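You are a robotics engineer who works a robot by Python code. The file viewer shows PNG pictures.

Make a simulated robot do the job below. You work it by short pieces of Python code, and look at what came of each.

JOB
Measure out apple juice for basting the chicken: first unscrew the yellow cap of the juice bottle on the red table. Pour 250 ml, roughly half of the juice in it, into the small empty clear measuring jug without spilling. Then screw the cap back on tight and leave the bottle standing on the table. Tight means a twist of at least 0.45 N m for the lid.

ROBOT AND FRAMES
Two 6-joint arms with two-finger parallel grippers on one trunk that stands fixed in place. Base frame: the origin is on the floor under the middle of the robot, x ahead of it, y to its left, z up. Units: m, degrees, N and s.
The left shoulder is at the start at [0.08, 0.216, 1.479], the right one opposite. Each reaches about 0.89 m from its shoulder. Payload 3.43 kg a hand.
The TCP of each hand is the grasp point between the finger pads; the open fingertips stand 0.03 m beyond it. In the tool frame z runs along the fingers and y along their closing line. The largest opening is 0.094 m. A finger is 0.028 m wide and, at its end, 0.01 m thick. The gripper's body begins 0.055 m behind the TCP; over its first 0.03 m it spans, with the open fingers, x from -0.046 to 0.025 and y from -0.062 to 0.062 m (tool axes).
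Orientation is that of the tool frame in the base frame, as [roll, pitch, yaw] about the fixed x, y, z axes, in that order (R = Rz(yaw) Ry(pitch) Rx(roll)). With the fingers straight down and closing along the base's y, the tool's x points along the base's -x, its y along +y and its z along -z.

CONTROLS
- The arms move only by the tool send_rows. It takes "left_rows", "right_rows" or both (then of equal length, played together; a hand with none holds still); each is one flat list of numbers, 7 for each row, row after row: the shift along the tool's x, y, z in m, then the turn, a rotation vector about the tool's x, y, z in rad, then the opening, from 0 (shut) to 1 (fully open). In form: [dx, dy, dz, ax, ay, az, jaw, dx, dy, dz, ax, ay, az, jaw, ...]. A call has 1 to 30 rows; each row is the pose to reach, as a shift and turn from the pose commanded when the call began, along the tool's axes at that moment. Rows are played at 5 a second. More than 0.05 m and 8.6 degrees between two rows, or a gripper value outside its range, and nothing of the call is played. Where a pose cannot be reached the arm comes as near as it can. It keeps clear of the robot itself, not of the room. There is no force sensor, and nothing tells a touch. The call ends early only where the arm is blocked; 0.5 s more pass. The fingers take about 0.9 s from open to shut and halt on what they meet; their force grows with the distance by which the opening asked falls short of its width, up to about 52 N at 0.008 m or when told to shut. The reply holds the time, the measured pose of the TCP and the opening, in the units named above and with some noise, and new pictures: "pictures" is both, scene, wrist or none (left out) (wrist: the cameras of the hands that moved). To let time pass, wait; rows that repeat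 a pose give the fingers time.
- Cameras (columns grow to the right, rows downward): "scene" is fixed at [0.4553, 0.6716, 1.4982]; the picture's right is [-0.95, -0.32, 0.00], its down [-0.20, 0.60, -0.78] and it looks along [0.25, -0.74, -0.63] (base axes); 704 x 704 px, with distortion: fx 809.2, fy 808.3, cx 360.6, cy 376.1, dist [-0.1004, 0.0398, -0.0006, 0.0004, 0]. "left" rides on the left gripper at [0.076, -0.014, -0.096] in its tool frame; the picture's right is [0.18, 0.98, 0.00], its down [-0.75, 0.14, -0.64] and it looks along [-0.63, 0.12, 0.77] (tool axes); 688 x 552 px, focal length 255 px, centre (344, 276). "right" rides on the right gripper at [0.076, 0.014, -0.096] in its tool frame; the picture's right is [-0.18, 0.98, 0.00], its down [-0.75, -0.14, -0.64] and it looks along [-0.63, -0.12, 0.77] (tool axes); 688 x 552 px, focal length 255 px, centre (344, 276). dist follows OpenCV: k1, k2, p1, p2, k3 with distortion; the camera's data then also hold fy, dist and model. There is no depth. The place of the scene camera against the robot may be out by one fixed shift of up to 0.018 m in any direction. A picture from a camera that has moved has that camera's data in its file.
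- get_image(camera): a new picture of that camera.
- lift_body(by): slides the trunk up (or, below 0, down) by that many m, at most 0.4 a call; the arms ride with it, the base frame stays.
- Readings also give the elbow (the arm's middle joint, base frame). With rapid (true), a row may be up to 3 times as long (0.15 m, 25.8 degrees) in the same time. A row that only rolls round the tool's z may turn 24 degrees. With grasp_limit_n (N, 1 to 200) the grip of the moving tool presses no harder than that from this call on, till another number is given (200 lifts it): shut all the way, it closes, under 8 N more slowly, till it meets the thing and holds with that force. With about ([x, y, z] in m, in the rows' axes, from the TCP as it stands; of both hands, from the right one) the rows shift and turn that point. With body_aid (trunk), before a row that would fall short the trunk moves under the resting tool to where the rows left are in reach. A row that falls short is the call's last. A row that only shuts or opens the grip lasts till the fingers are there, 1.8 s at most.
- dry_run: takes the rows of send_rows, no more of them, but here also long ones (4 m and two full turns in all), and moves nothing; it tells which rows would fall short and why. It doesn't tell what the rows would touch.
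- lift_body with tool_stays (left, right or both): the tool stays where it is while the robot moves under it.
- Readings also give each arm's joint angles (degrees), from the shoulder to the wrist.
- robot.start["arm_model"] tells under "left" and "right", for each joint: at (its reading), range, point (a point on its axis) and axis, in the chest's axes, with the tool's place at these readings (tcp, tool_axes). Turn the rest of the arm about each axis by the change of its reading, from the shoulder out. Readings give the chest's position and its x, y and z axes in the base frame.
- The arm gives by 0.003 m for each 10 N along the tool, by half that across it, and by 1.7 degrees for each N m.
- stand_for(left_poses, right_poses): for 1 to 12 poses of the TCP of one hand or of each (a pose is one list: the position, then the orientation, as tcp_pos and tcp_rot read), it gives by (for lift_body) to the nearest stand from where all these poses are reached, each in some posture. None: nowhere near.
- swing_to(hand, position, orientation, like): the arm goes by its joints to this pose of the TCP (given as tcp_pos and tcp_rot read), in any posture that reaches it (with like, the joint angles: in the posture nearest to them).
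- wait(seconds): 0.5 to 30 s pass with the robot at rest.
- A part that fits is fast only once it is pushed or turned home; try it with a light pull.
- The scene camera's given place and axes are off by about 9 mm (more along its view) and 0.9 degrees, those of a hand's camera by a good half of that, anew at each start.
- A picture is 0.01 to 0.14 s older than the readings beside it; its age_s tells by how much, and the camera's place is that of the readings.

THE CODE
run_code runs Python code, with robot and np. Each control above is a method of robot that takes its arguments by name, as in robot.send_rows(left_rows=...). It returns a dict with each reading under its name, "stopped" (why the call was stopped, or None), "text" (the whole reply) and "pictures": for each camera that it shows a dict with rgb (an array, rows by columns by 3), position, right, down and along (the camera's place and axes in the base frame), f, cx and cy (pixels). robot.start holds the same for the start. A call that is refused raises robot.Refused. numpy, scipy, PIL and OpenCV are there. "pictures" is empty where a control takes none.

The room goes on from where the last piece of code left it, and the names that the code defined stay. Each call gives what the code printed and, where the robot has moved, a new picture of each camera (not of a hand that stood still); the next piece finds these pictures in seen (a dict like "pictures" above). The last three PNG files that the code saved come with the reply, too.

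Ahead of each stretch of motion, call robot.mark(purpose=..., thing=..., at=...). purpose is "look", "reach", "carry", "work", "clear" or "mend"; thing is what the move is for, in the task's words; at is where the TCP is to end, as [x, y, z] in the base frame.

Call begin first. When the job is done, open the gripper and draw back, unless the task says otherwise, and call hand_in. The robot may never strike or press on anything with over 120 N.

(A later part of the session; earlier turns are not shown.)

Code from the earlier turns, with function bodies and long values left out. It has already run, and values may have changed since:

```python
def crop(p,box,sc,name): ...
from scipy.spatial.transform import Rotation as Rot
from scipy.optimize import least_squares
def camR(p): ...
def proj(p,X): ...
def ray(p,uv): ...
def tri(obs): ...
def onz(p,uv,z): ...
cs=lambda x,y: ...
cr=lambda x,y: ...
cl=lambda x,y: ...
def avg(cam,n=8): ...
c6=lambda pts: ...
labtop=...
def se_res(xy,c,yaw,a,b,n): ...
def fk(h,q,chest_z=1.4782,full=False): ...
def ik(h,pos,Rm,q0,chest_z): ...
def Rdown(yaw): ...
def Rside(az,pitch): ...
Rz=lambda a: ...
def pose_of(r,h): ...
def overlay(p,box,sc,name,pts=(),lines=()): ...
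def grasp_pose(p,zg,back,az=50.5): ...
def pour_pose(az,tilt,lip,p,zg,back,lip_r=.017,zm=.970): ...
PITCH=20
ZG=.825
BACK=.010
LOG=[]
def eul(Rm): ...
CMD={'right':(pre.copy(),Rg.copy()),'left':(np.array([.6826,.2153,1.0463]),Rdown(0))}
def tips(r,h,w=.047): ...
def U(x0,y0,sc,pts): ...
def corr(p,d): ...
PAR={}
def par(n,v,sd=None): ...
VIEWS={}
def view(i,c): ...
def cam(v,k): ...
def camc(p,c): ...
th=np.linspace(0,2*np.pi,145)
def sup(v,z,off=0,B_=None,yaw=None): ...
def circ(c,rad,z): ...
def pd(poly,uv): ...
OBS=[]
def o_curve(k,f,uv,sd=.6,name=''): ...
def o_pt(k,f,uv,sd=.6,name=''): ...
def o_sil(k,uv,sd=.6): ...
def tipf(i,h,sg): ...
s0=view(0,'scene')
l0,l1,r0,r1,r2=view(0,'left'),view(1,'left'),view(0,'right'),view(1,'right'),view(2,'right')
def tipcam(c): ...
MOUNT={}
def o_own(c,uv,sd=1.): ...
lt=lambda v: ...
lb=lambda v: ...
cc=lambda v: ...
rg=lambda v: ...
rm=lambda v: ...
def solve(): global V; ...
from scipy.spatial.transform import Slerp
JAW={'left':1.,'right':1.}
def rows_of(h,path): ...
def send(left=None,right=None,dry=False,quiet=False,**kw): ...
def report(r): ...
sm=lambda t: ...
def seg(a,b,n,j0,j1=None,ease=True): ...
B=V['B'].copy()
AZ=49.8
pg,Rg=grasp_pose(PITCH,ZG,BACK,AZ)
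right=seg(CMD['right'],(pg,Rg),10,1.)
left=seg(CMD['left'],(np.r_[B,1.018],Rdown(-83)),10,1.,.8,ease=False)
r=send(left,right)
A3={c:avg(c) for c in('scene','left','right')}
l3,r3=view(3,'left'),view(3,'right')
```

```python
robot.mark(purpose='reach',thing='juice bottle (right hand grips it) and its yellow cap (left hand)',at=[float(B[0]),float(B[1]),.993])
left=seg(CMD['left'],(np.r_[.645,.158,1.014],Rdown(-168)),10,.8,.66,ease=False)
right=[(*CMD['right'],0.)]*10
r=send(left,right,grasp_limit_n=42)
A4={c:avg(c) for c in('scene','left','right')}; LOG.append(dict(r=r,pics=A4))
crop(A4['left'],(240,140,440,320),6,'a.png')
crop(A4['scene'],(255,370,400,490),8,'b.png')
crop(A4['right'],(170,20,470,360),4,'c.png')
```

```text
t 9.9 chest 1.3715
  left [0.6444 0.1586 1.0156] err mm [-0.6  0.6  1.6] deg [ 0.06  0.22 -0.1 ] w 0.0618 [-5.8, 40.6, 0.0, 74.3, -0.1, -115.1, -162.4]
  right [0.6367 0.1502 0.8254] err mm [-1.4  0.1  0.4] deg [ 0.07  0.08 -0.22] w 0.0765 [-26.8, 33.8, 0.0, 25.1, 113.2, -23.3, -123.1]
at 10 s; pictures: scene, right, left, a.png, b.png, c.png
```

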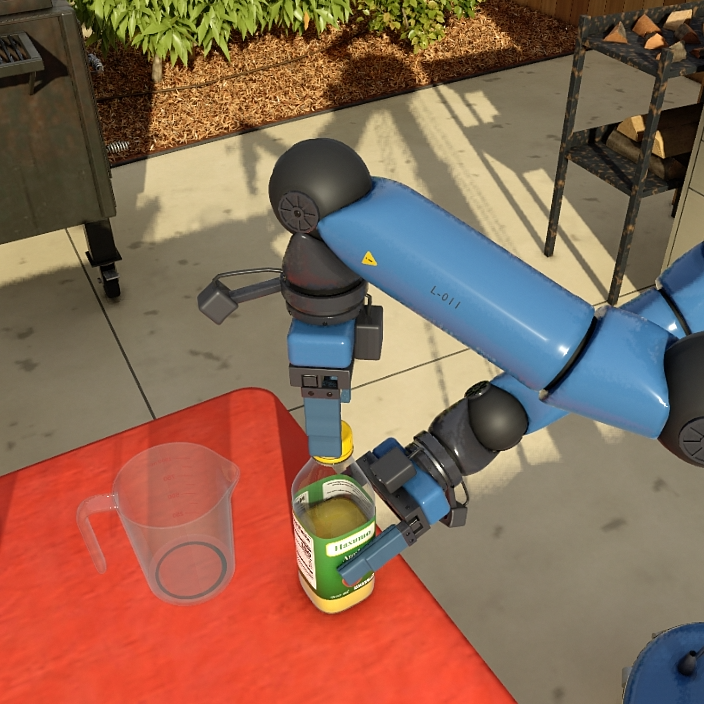

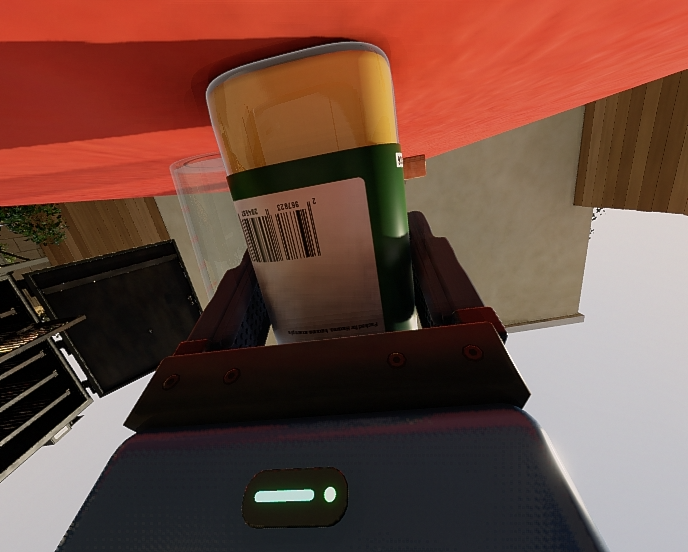

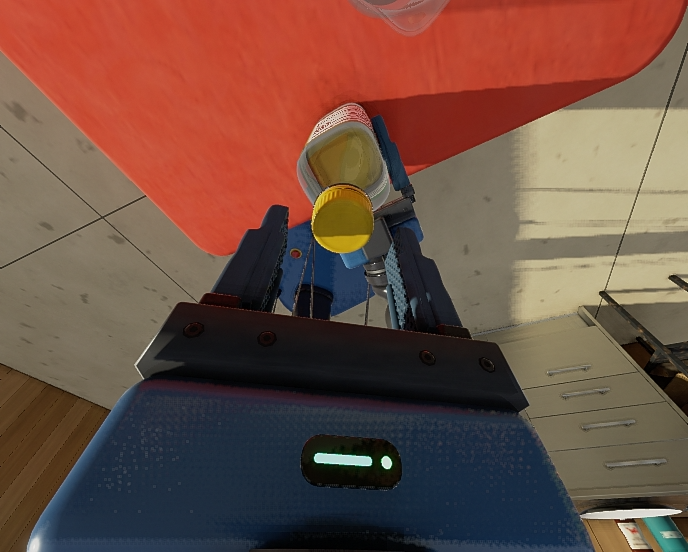

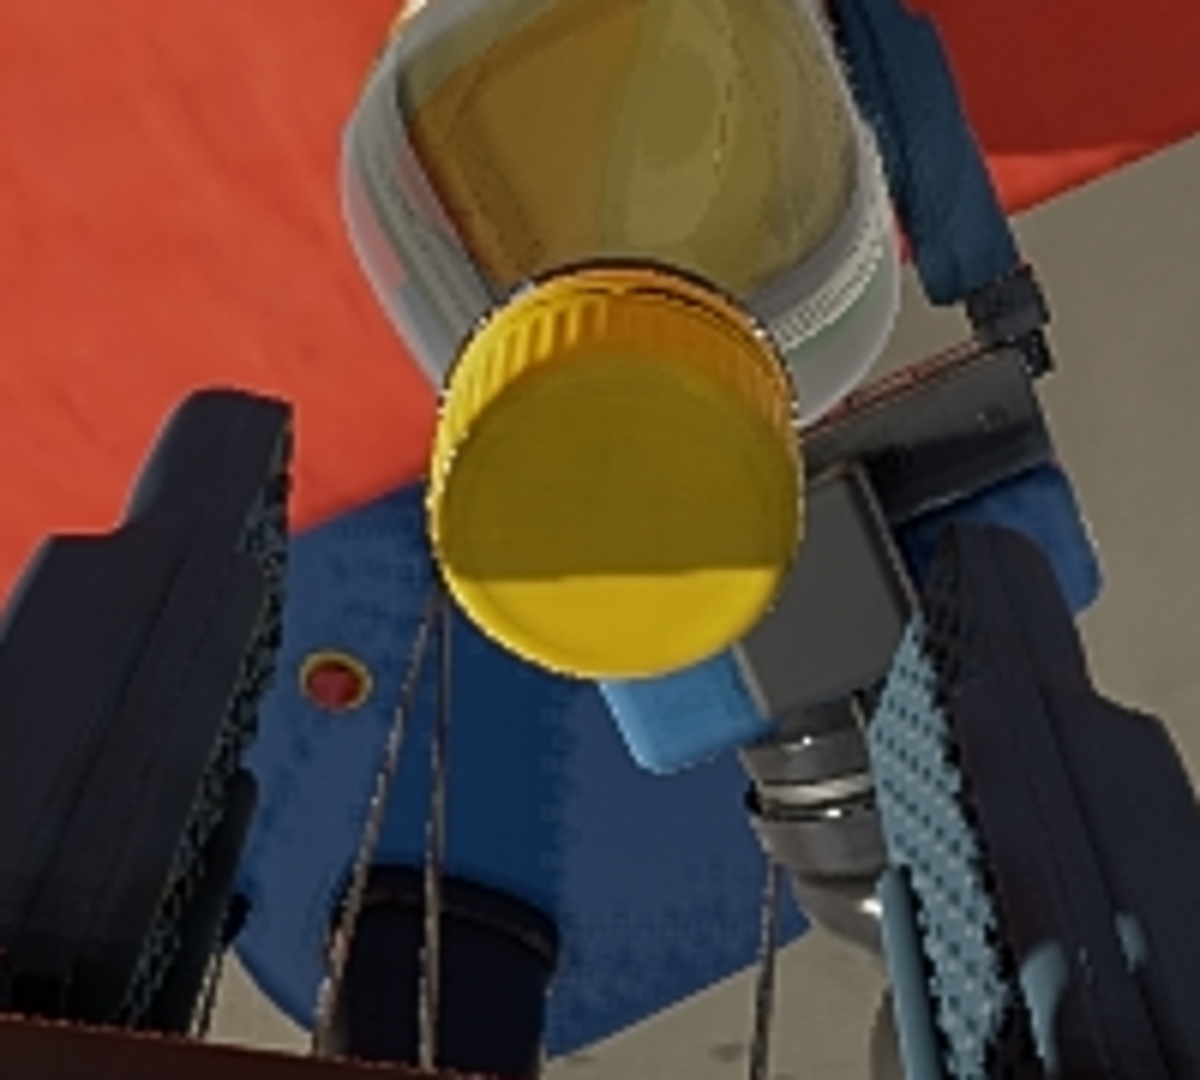

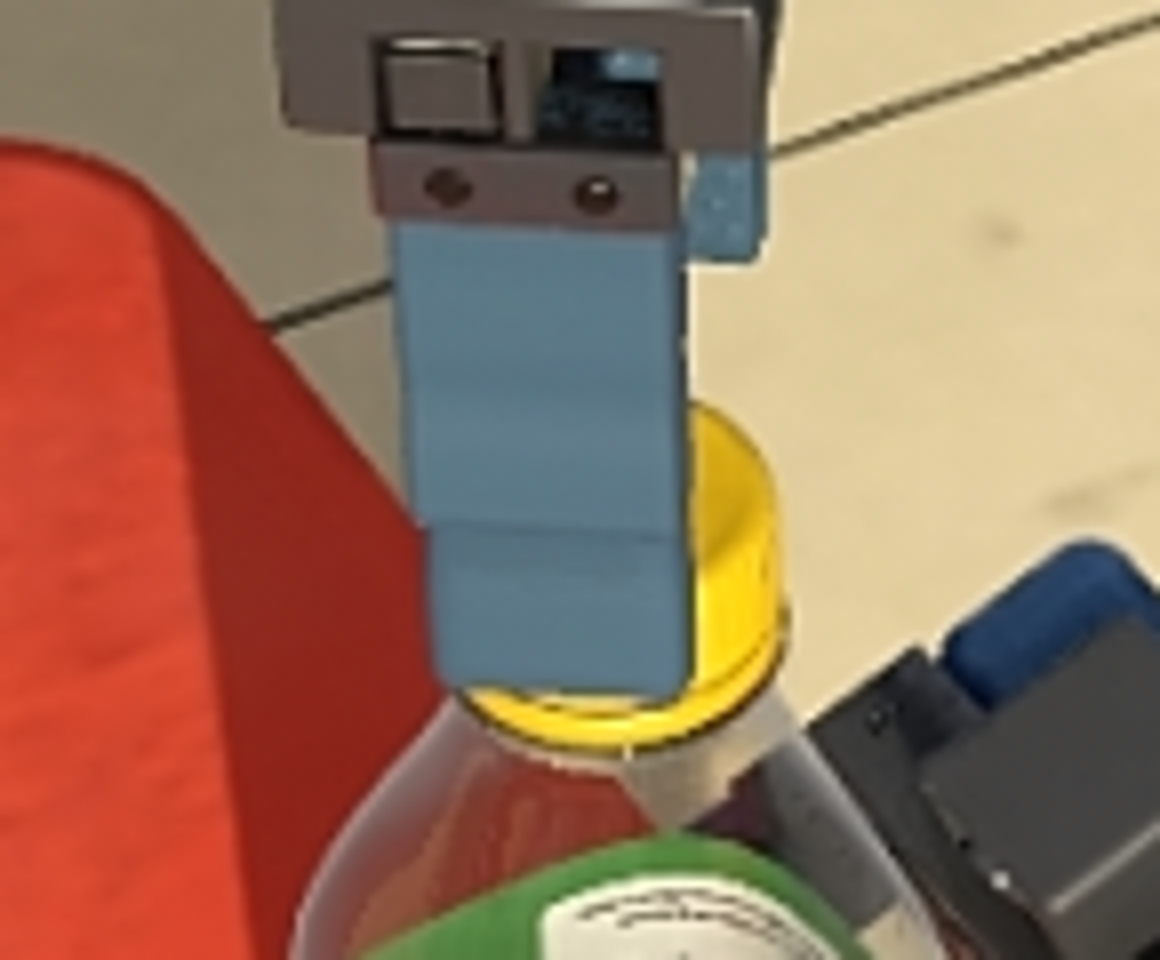

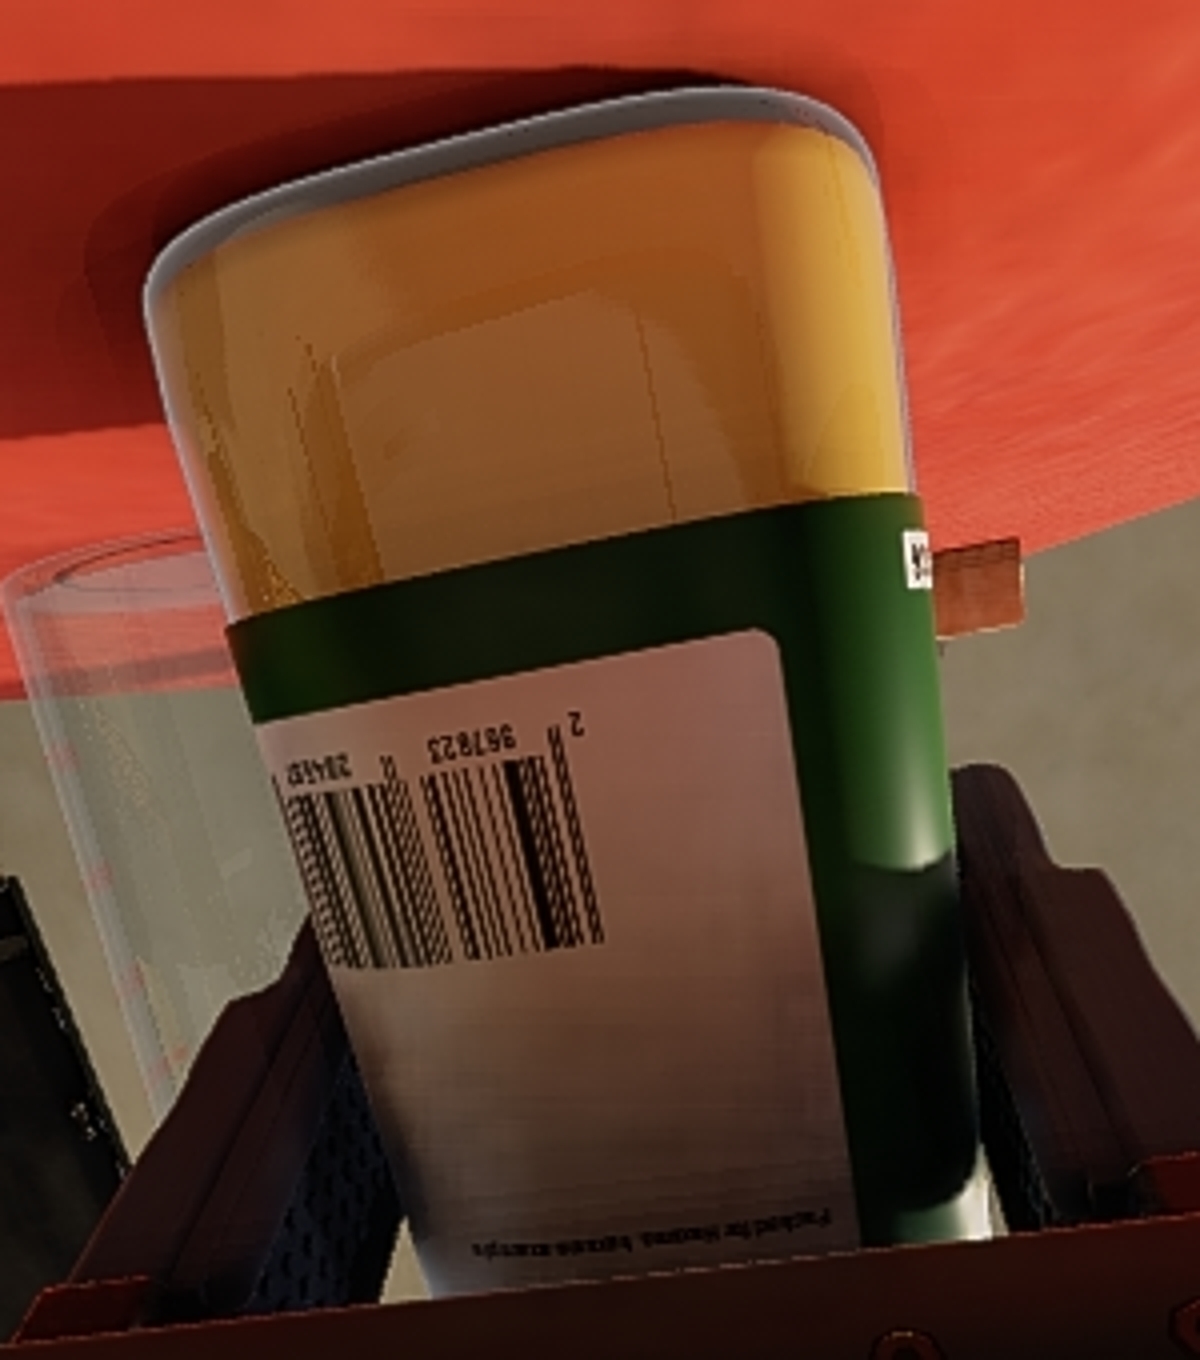

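```python
C=np.array([.6448,.1581]); ZC=.994
robot.mark(purpose='reach',thing='yellow cap',at=[float(C[0]),float(C[1]),ZC])
left=seg(CMD['left'],(np.r_[C,ZC],Rdown(-168)),4,.66,.56)
left+=[(np.r_[C,ZC],Rdown(-168),0.)]
r=send(left,grasp_limit_n=200)
A5={c:avg(c) for c in('scene','left','right')}; LOG.append(dict(r=r,pics=A5))
crop(A5['left'],(240,140,440,320),6,'a.png')
crop(A5['scene'],(255,370,400,490),8,'b.png')
```

```text
t 12.0 chest 1.3715
  left [0.6453 0.1582 0.9954] err mm [0.5 0.1 1.4] deg [ 0.06  0.22 -0.1 ] w 0.0396 [-5.8, 39.7, 0.0, 72.1, -0.1, -112.0, -162.3]
  right [0.6368 0.1503 0.8254] err mm [-1.3  0.2  0.4] deg [ 0.02  0.03 -0.31] w 0.0765 [-26.8, 33.9, 0.0, 24.9, 113.2, -23.4, -123.2]
at 12 s; pictures: scene, left, a.png, b.png
```

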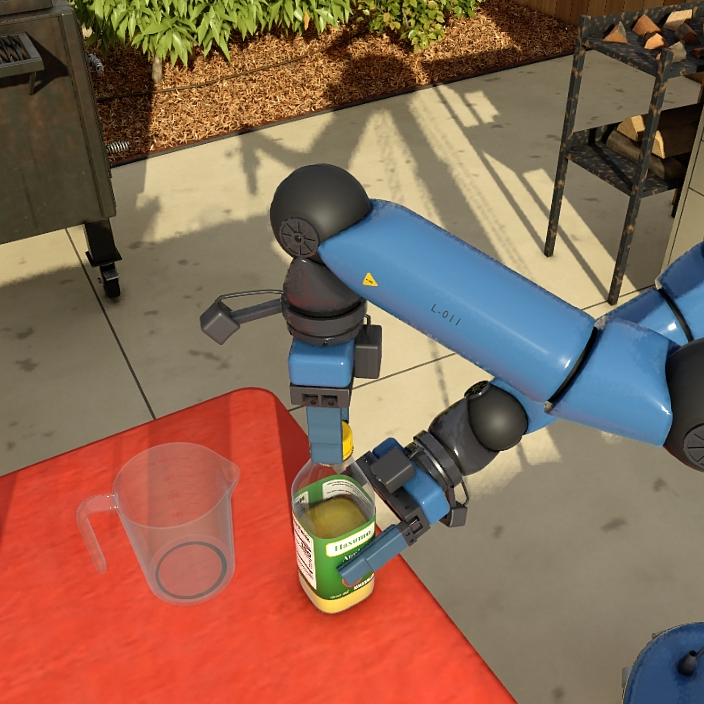

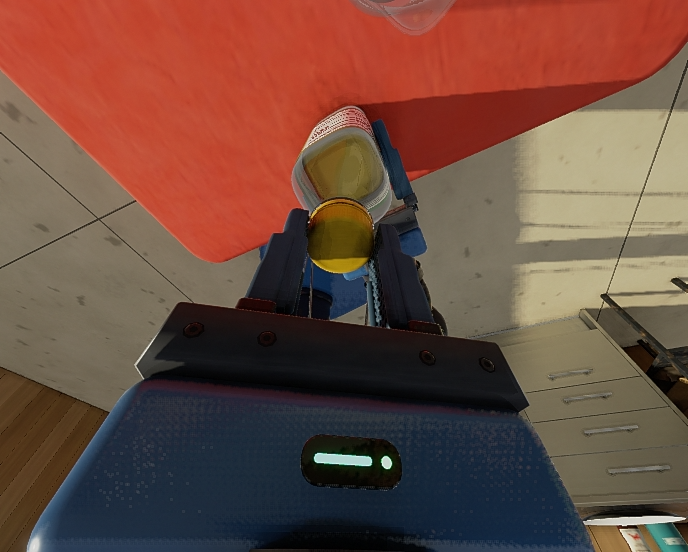

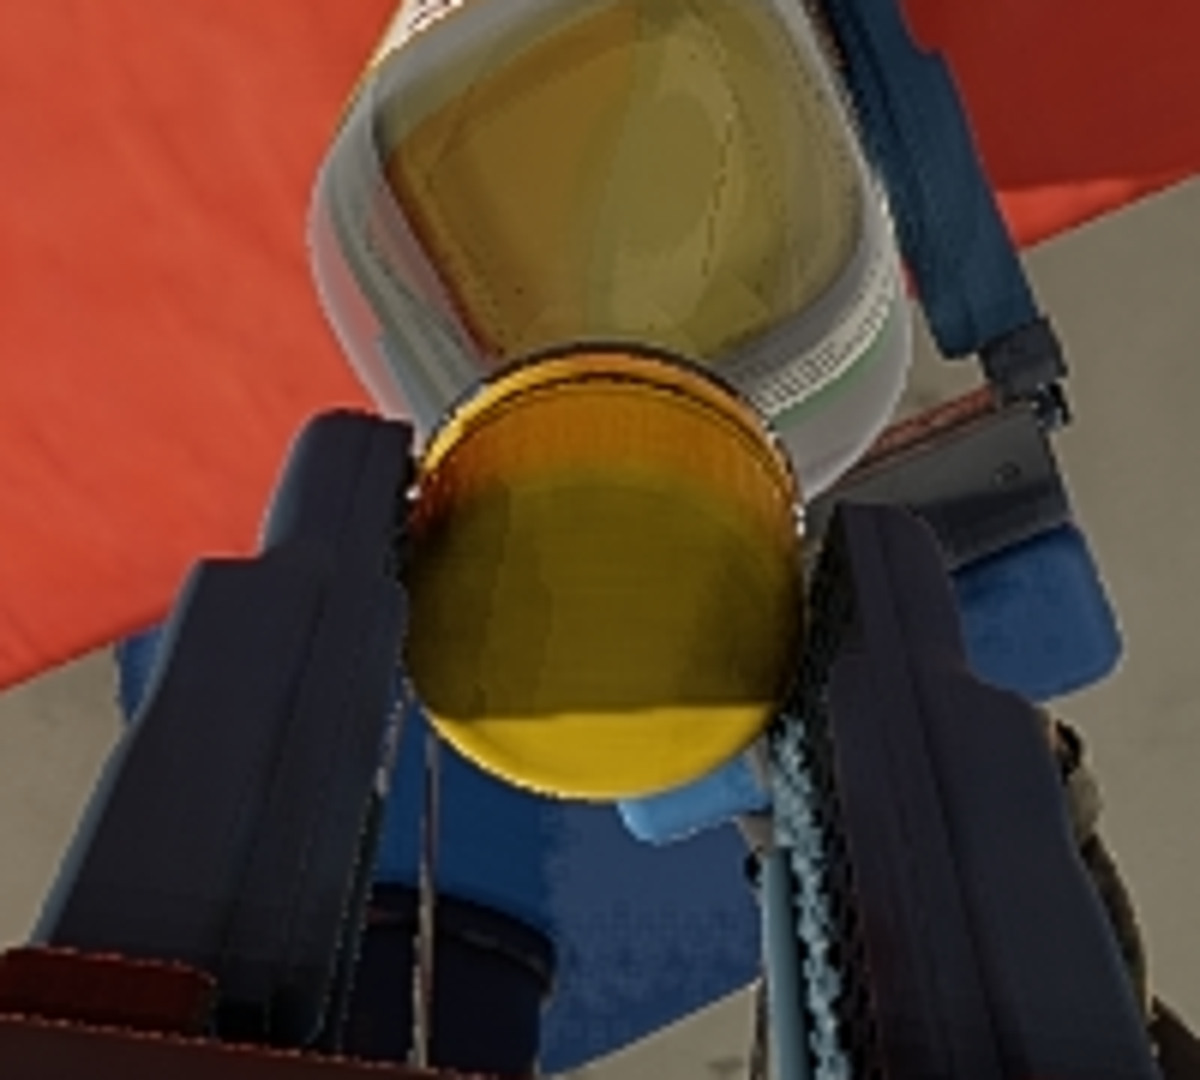

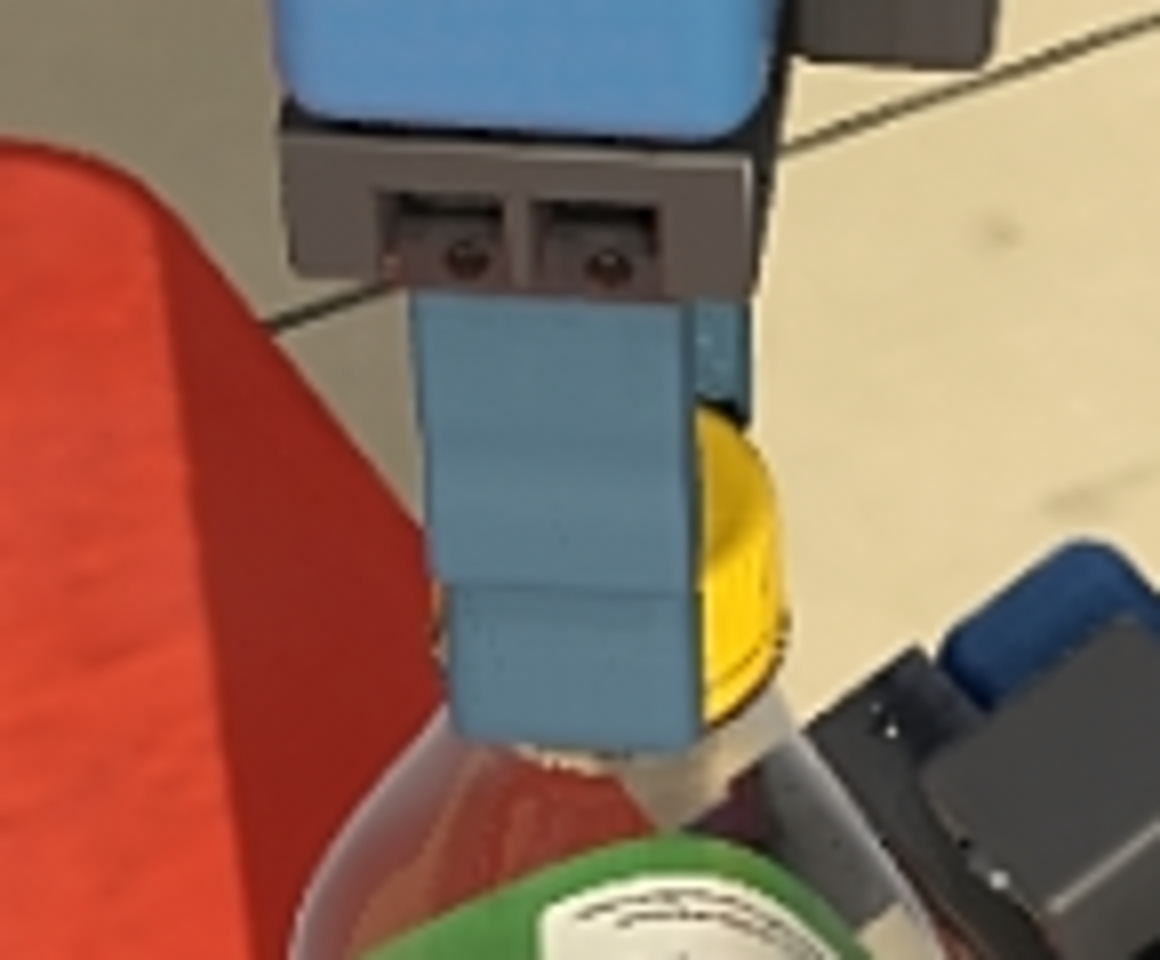

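```python
YAW=-168.; PT=.003/360
def turn(y1,step=8.3,first=(),dz=0.):
    global YAW
    ys=[YAW+np.sign(y1-YAW)*f for f in first]; y0=ys[-1] if ys else YAW
    n=int(np.ceil(abs(y1-y0)/step)); ys+=list(np.linspace(y0,y1,n+1)[1:])
    path=[(np.r_[C,ZC+PT*(y+168)+dz],Rdown(y),0.) for y in ys]; YAW=y1; return path
robot.mark(purpose='work',thing='yellow cap: unscrew it',at=[float(C[0]),float(C[1]),ZC+.003])
r=send(turn(-80+15,first=(2,6)))
A6={c:avg(c,4) for c in('scene','left','right')}; LOG.append(dict(r=r,pics=A6))
crop(A6['left'],(240,140,440,320),6,'a.png')
crop(A6['scene'],(255,370,400,490),8,'b.png')
```

```text
t 15.2 chest 1.3715
  left [0.6456 0.1589 0.9951] err mm [0.8 0.8 0.2] deg [-0.36  0.05 -0.  ] w 0.0396 [-5.6, 39.5, 0.0, 72.6, 0.4, -112.1, -59.2]
  right [0.6364 0.1505 0.8254] err mm [-1.7  0.4  0.4] deg [ 0.09  0.1  -0.02] w 0.0765 [-26.8, 33.8, 0.0, 24.9, 113.3, -23.5, -123.3]
at 15 s; pictures: scene, left, a.png, b.png
```

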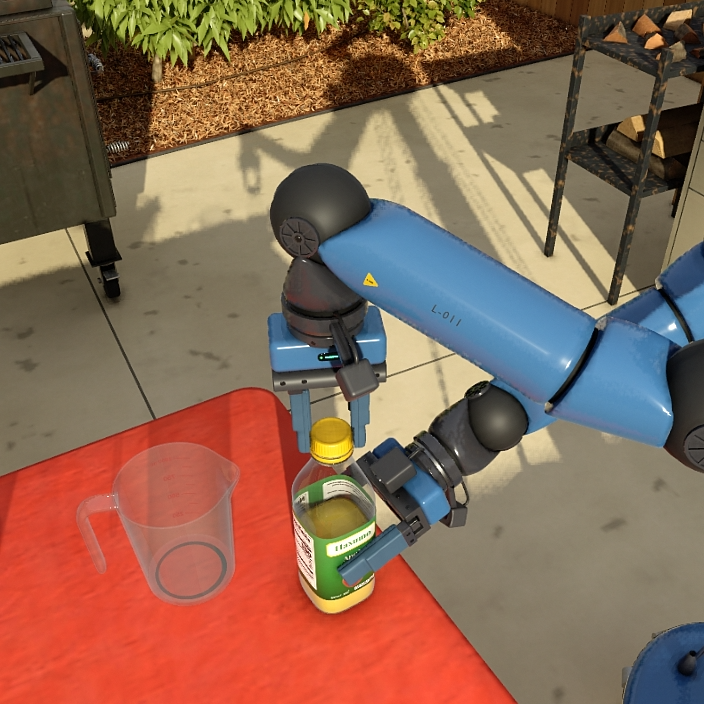

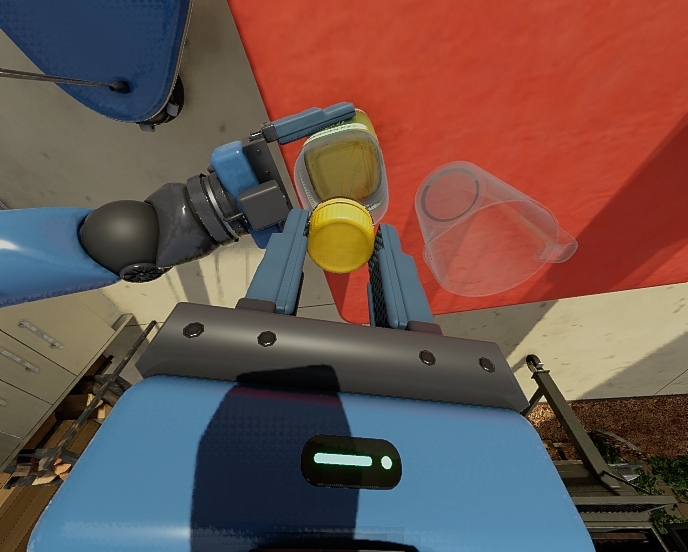

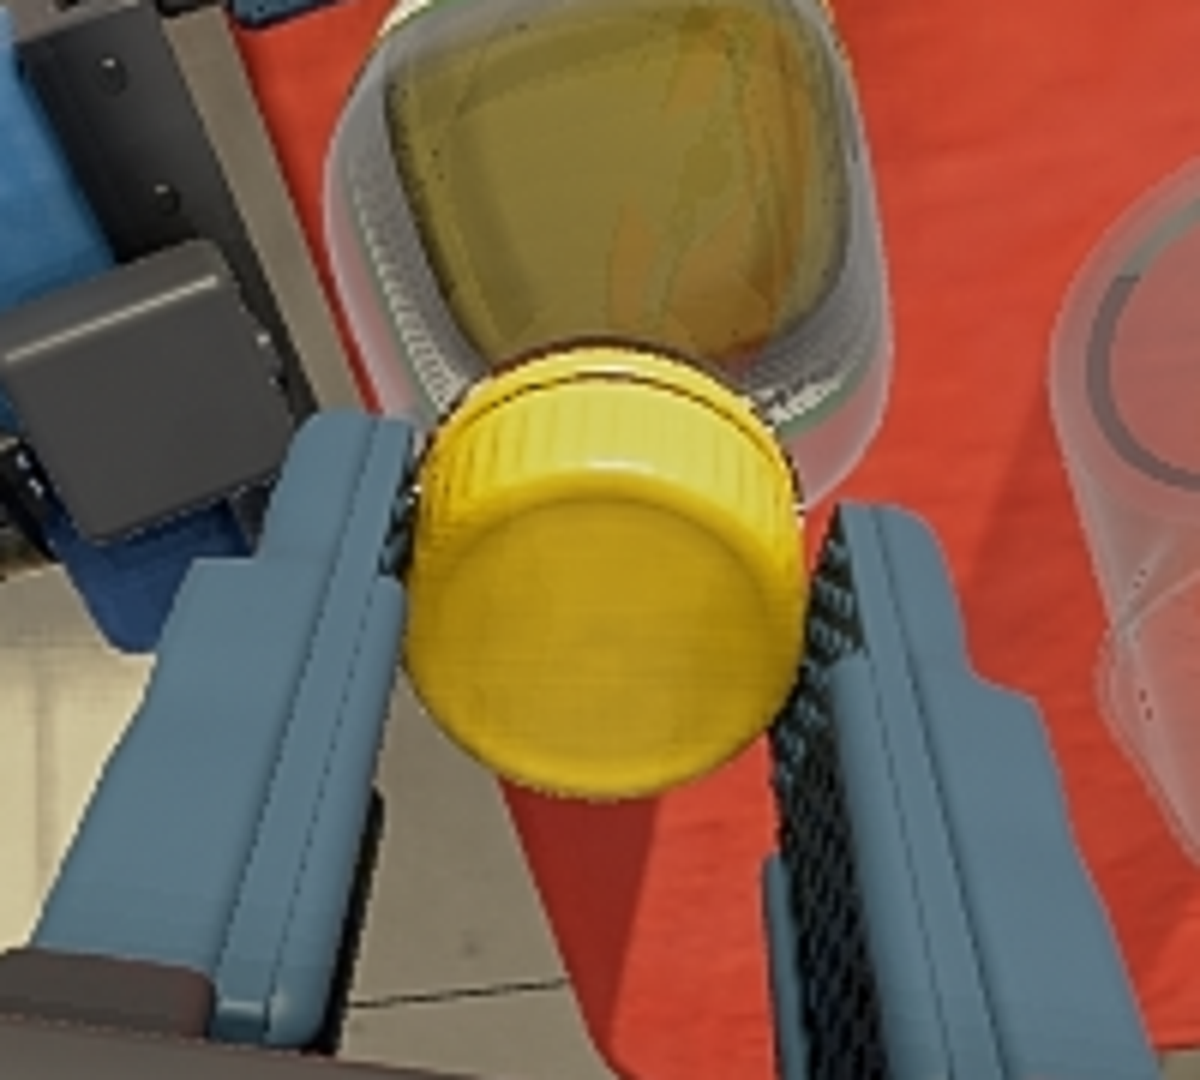

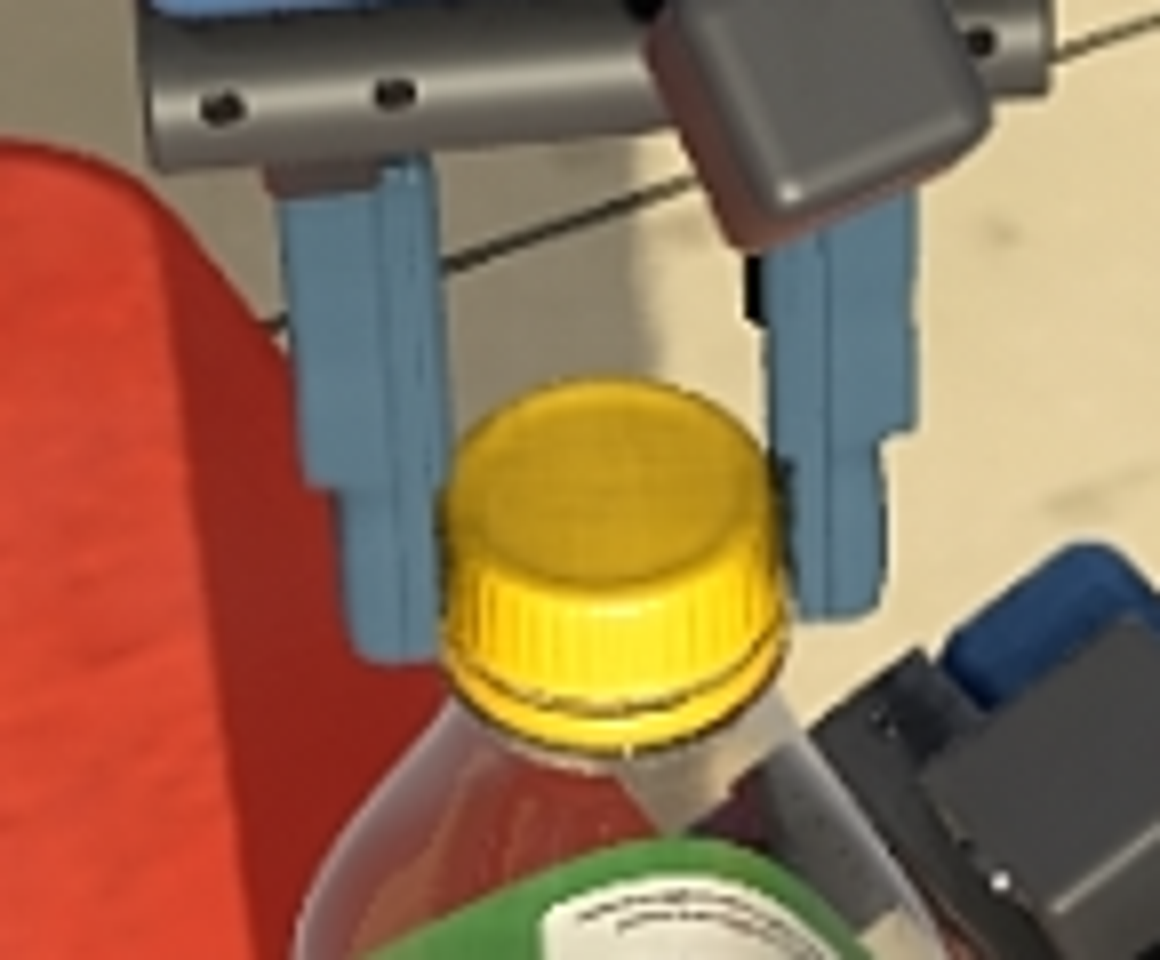

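```python
r=send(turn(163))
A7={c:avg(c,4) for c in('scene','left','right')}; LOG.append(dict(r=r,pics=A7))
crop(A7['left'],(240,140,440,320),6,'a.png')
crop(A7['scene'],(255,370,400,490),8,'b.png')
```

```text
t 21.1 chest 1.3715
  left [0.6446 0.1583 0.9972] err mm [-0.2  0.2  0.4] deg [ 0.1  -0.03  0.2 ] w 0.0396 [-5.8, 39.5, 0.0, 72.9, -0.1, -112.4, 169.0]
  right [0.6364 0.1506 0.8254] err mm [-1.7  0.5  0.4] deg [ 0.11  0.13 -0.13] w 0.0765 [-26.8, 33.8, 0.0, 24.9, 113.4, -23.5, -123.3]
at 21 s; pictures: scene, left, a.png, b.png
```

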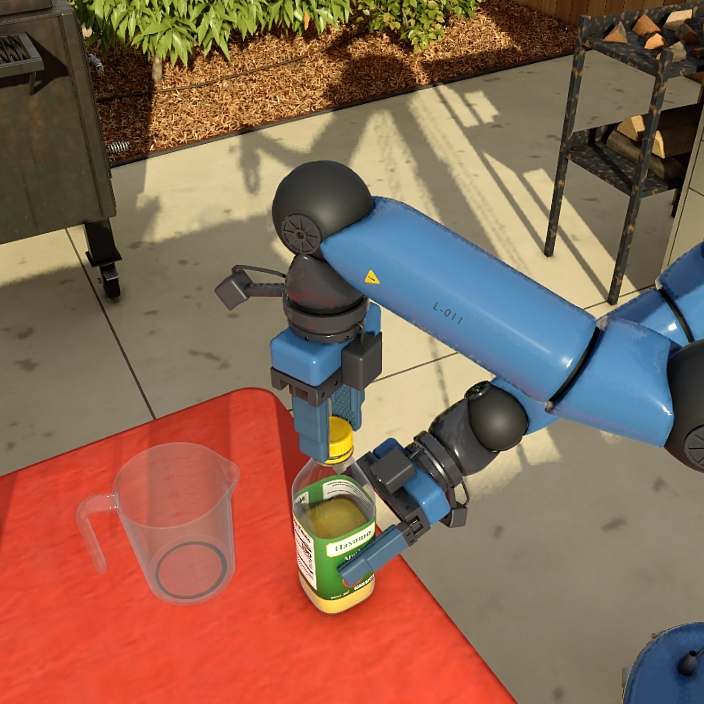

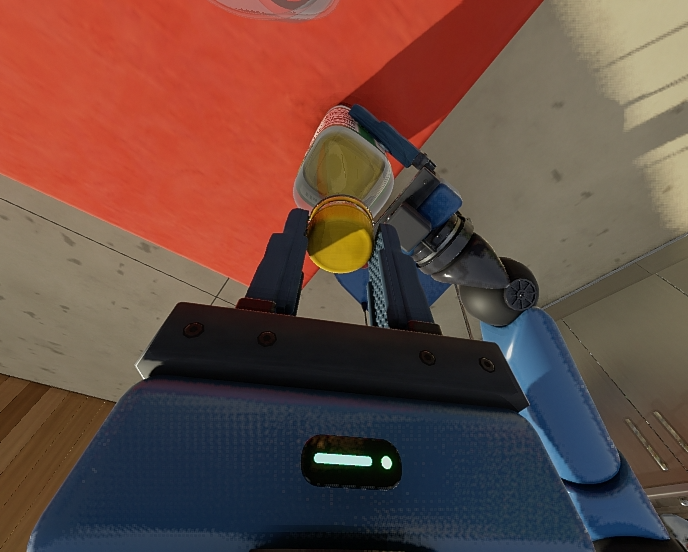

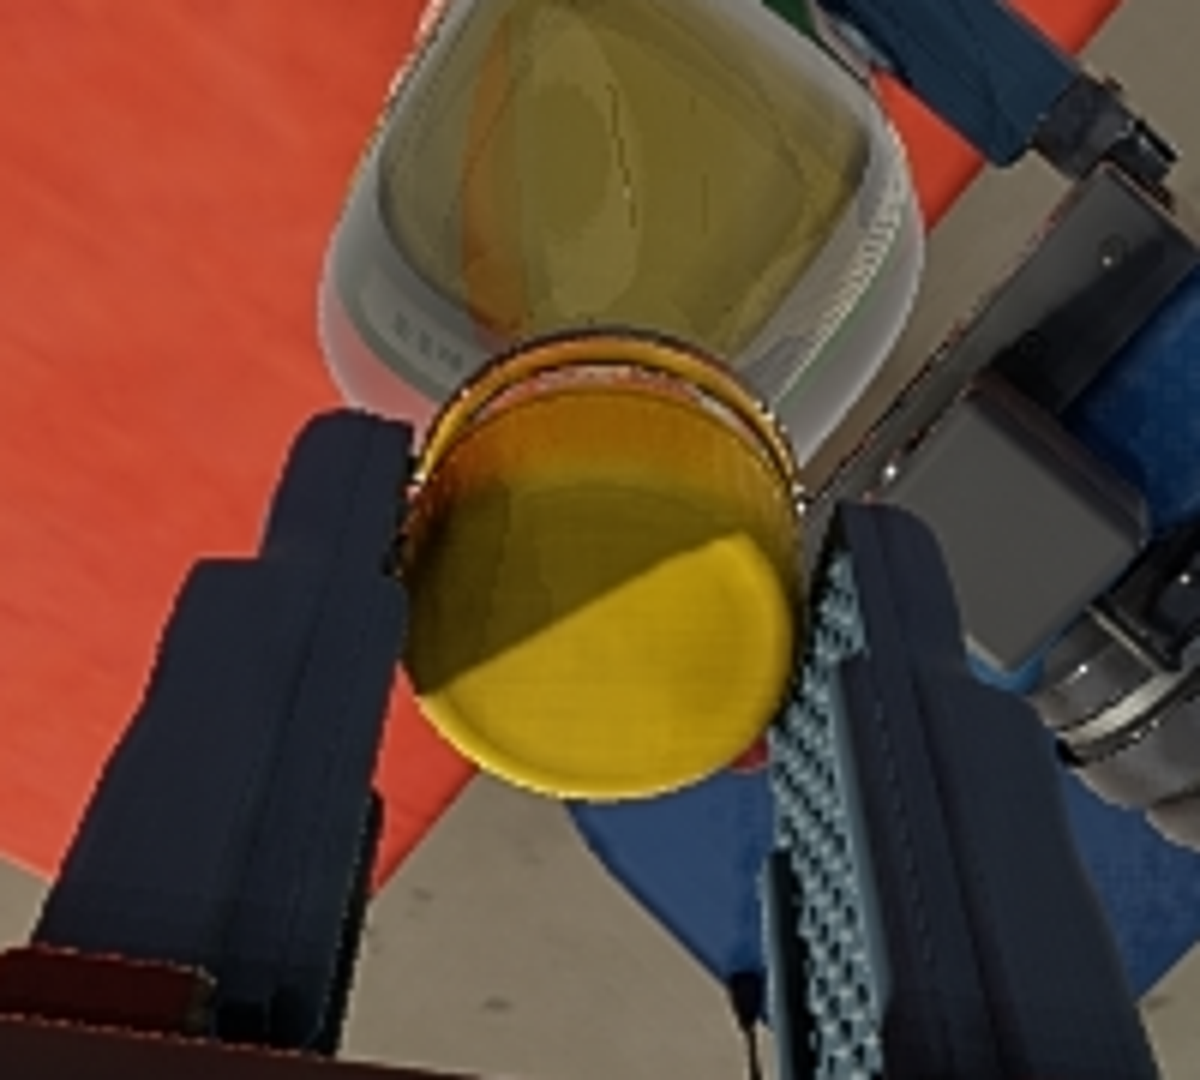

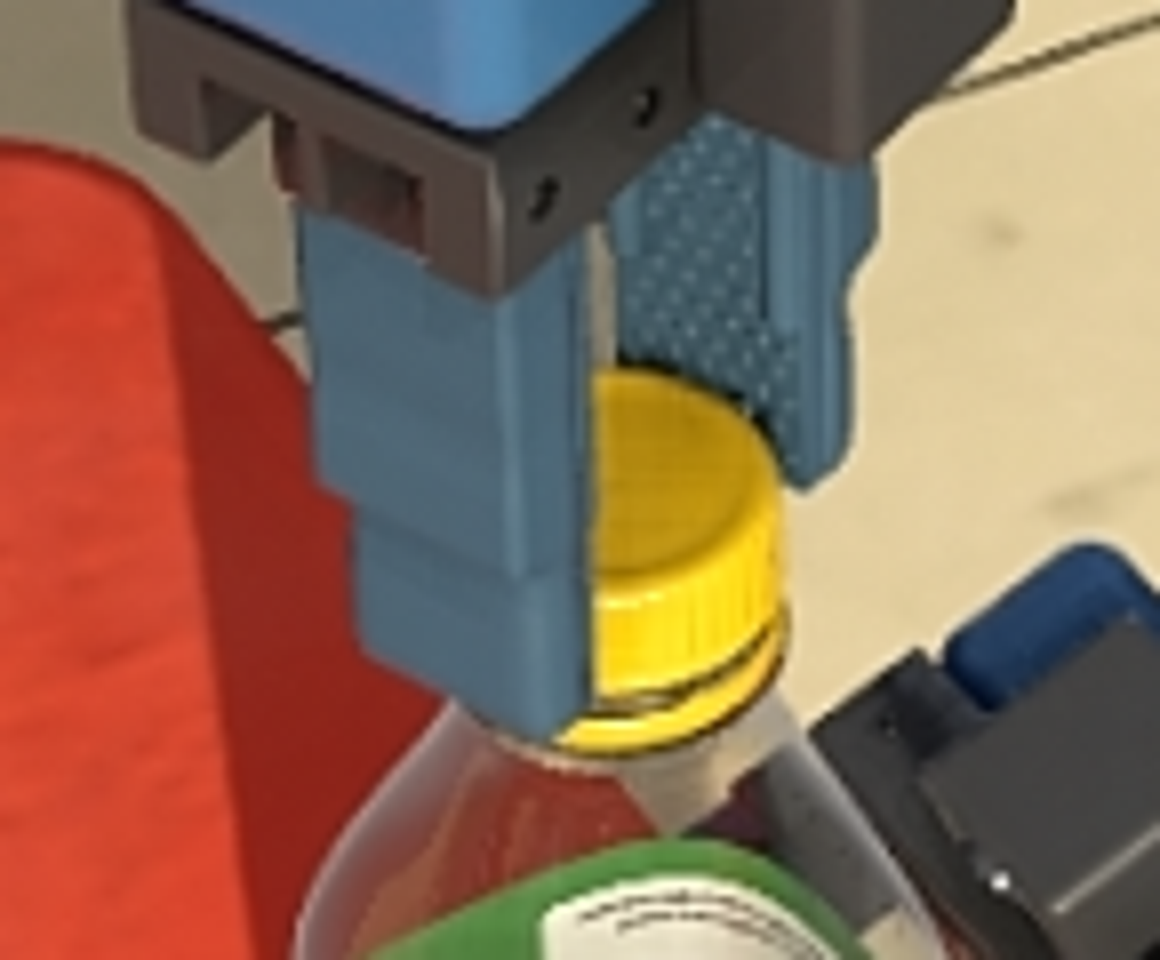

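```python
Z1=CMD['left'][0][2]
robot.mark(purpose='carry',thing='yellow cap: lift it off',at=[float(C[0]),float(C[1]),1.016])
r=send([(np.r_[C,Z1+d],Rdown(YAW),0.) for d in(.002,.005)])
A8={c:avg(c,4) for c in('scene','left','right')}; LOG.append(dict(r=r,pics=A8))
crop(A8['left'],(240,140,440,320),6,'a.png')
crop(A8['scene'],(255,370,400,490),8,'b.png')
```

```text
t 21.9 chest 1.3715
  left [0.6449 0.1591 1.003 ] err mm [0.1 1.  1.2] deg [ 0.1  -0.03 -0.1 ] w 0.0396 [-5.9, 39.8, 0.0, 73.4, -0.1, -113.1, 168.8]
  right [0.6364 0.1506 0.8254] err mm [-1.7  0.5  0.4] deg [ 0.11  0.13 -0.13] w 0.0765 [-26.8, 33.9, 0.0, 24.8, 113.4, -23.5, -123.3]
at 22 s; pictures: scene, left, a.png, b.png
```

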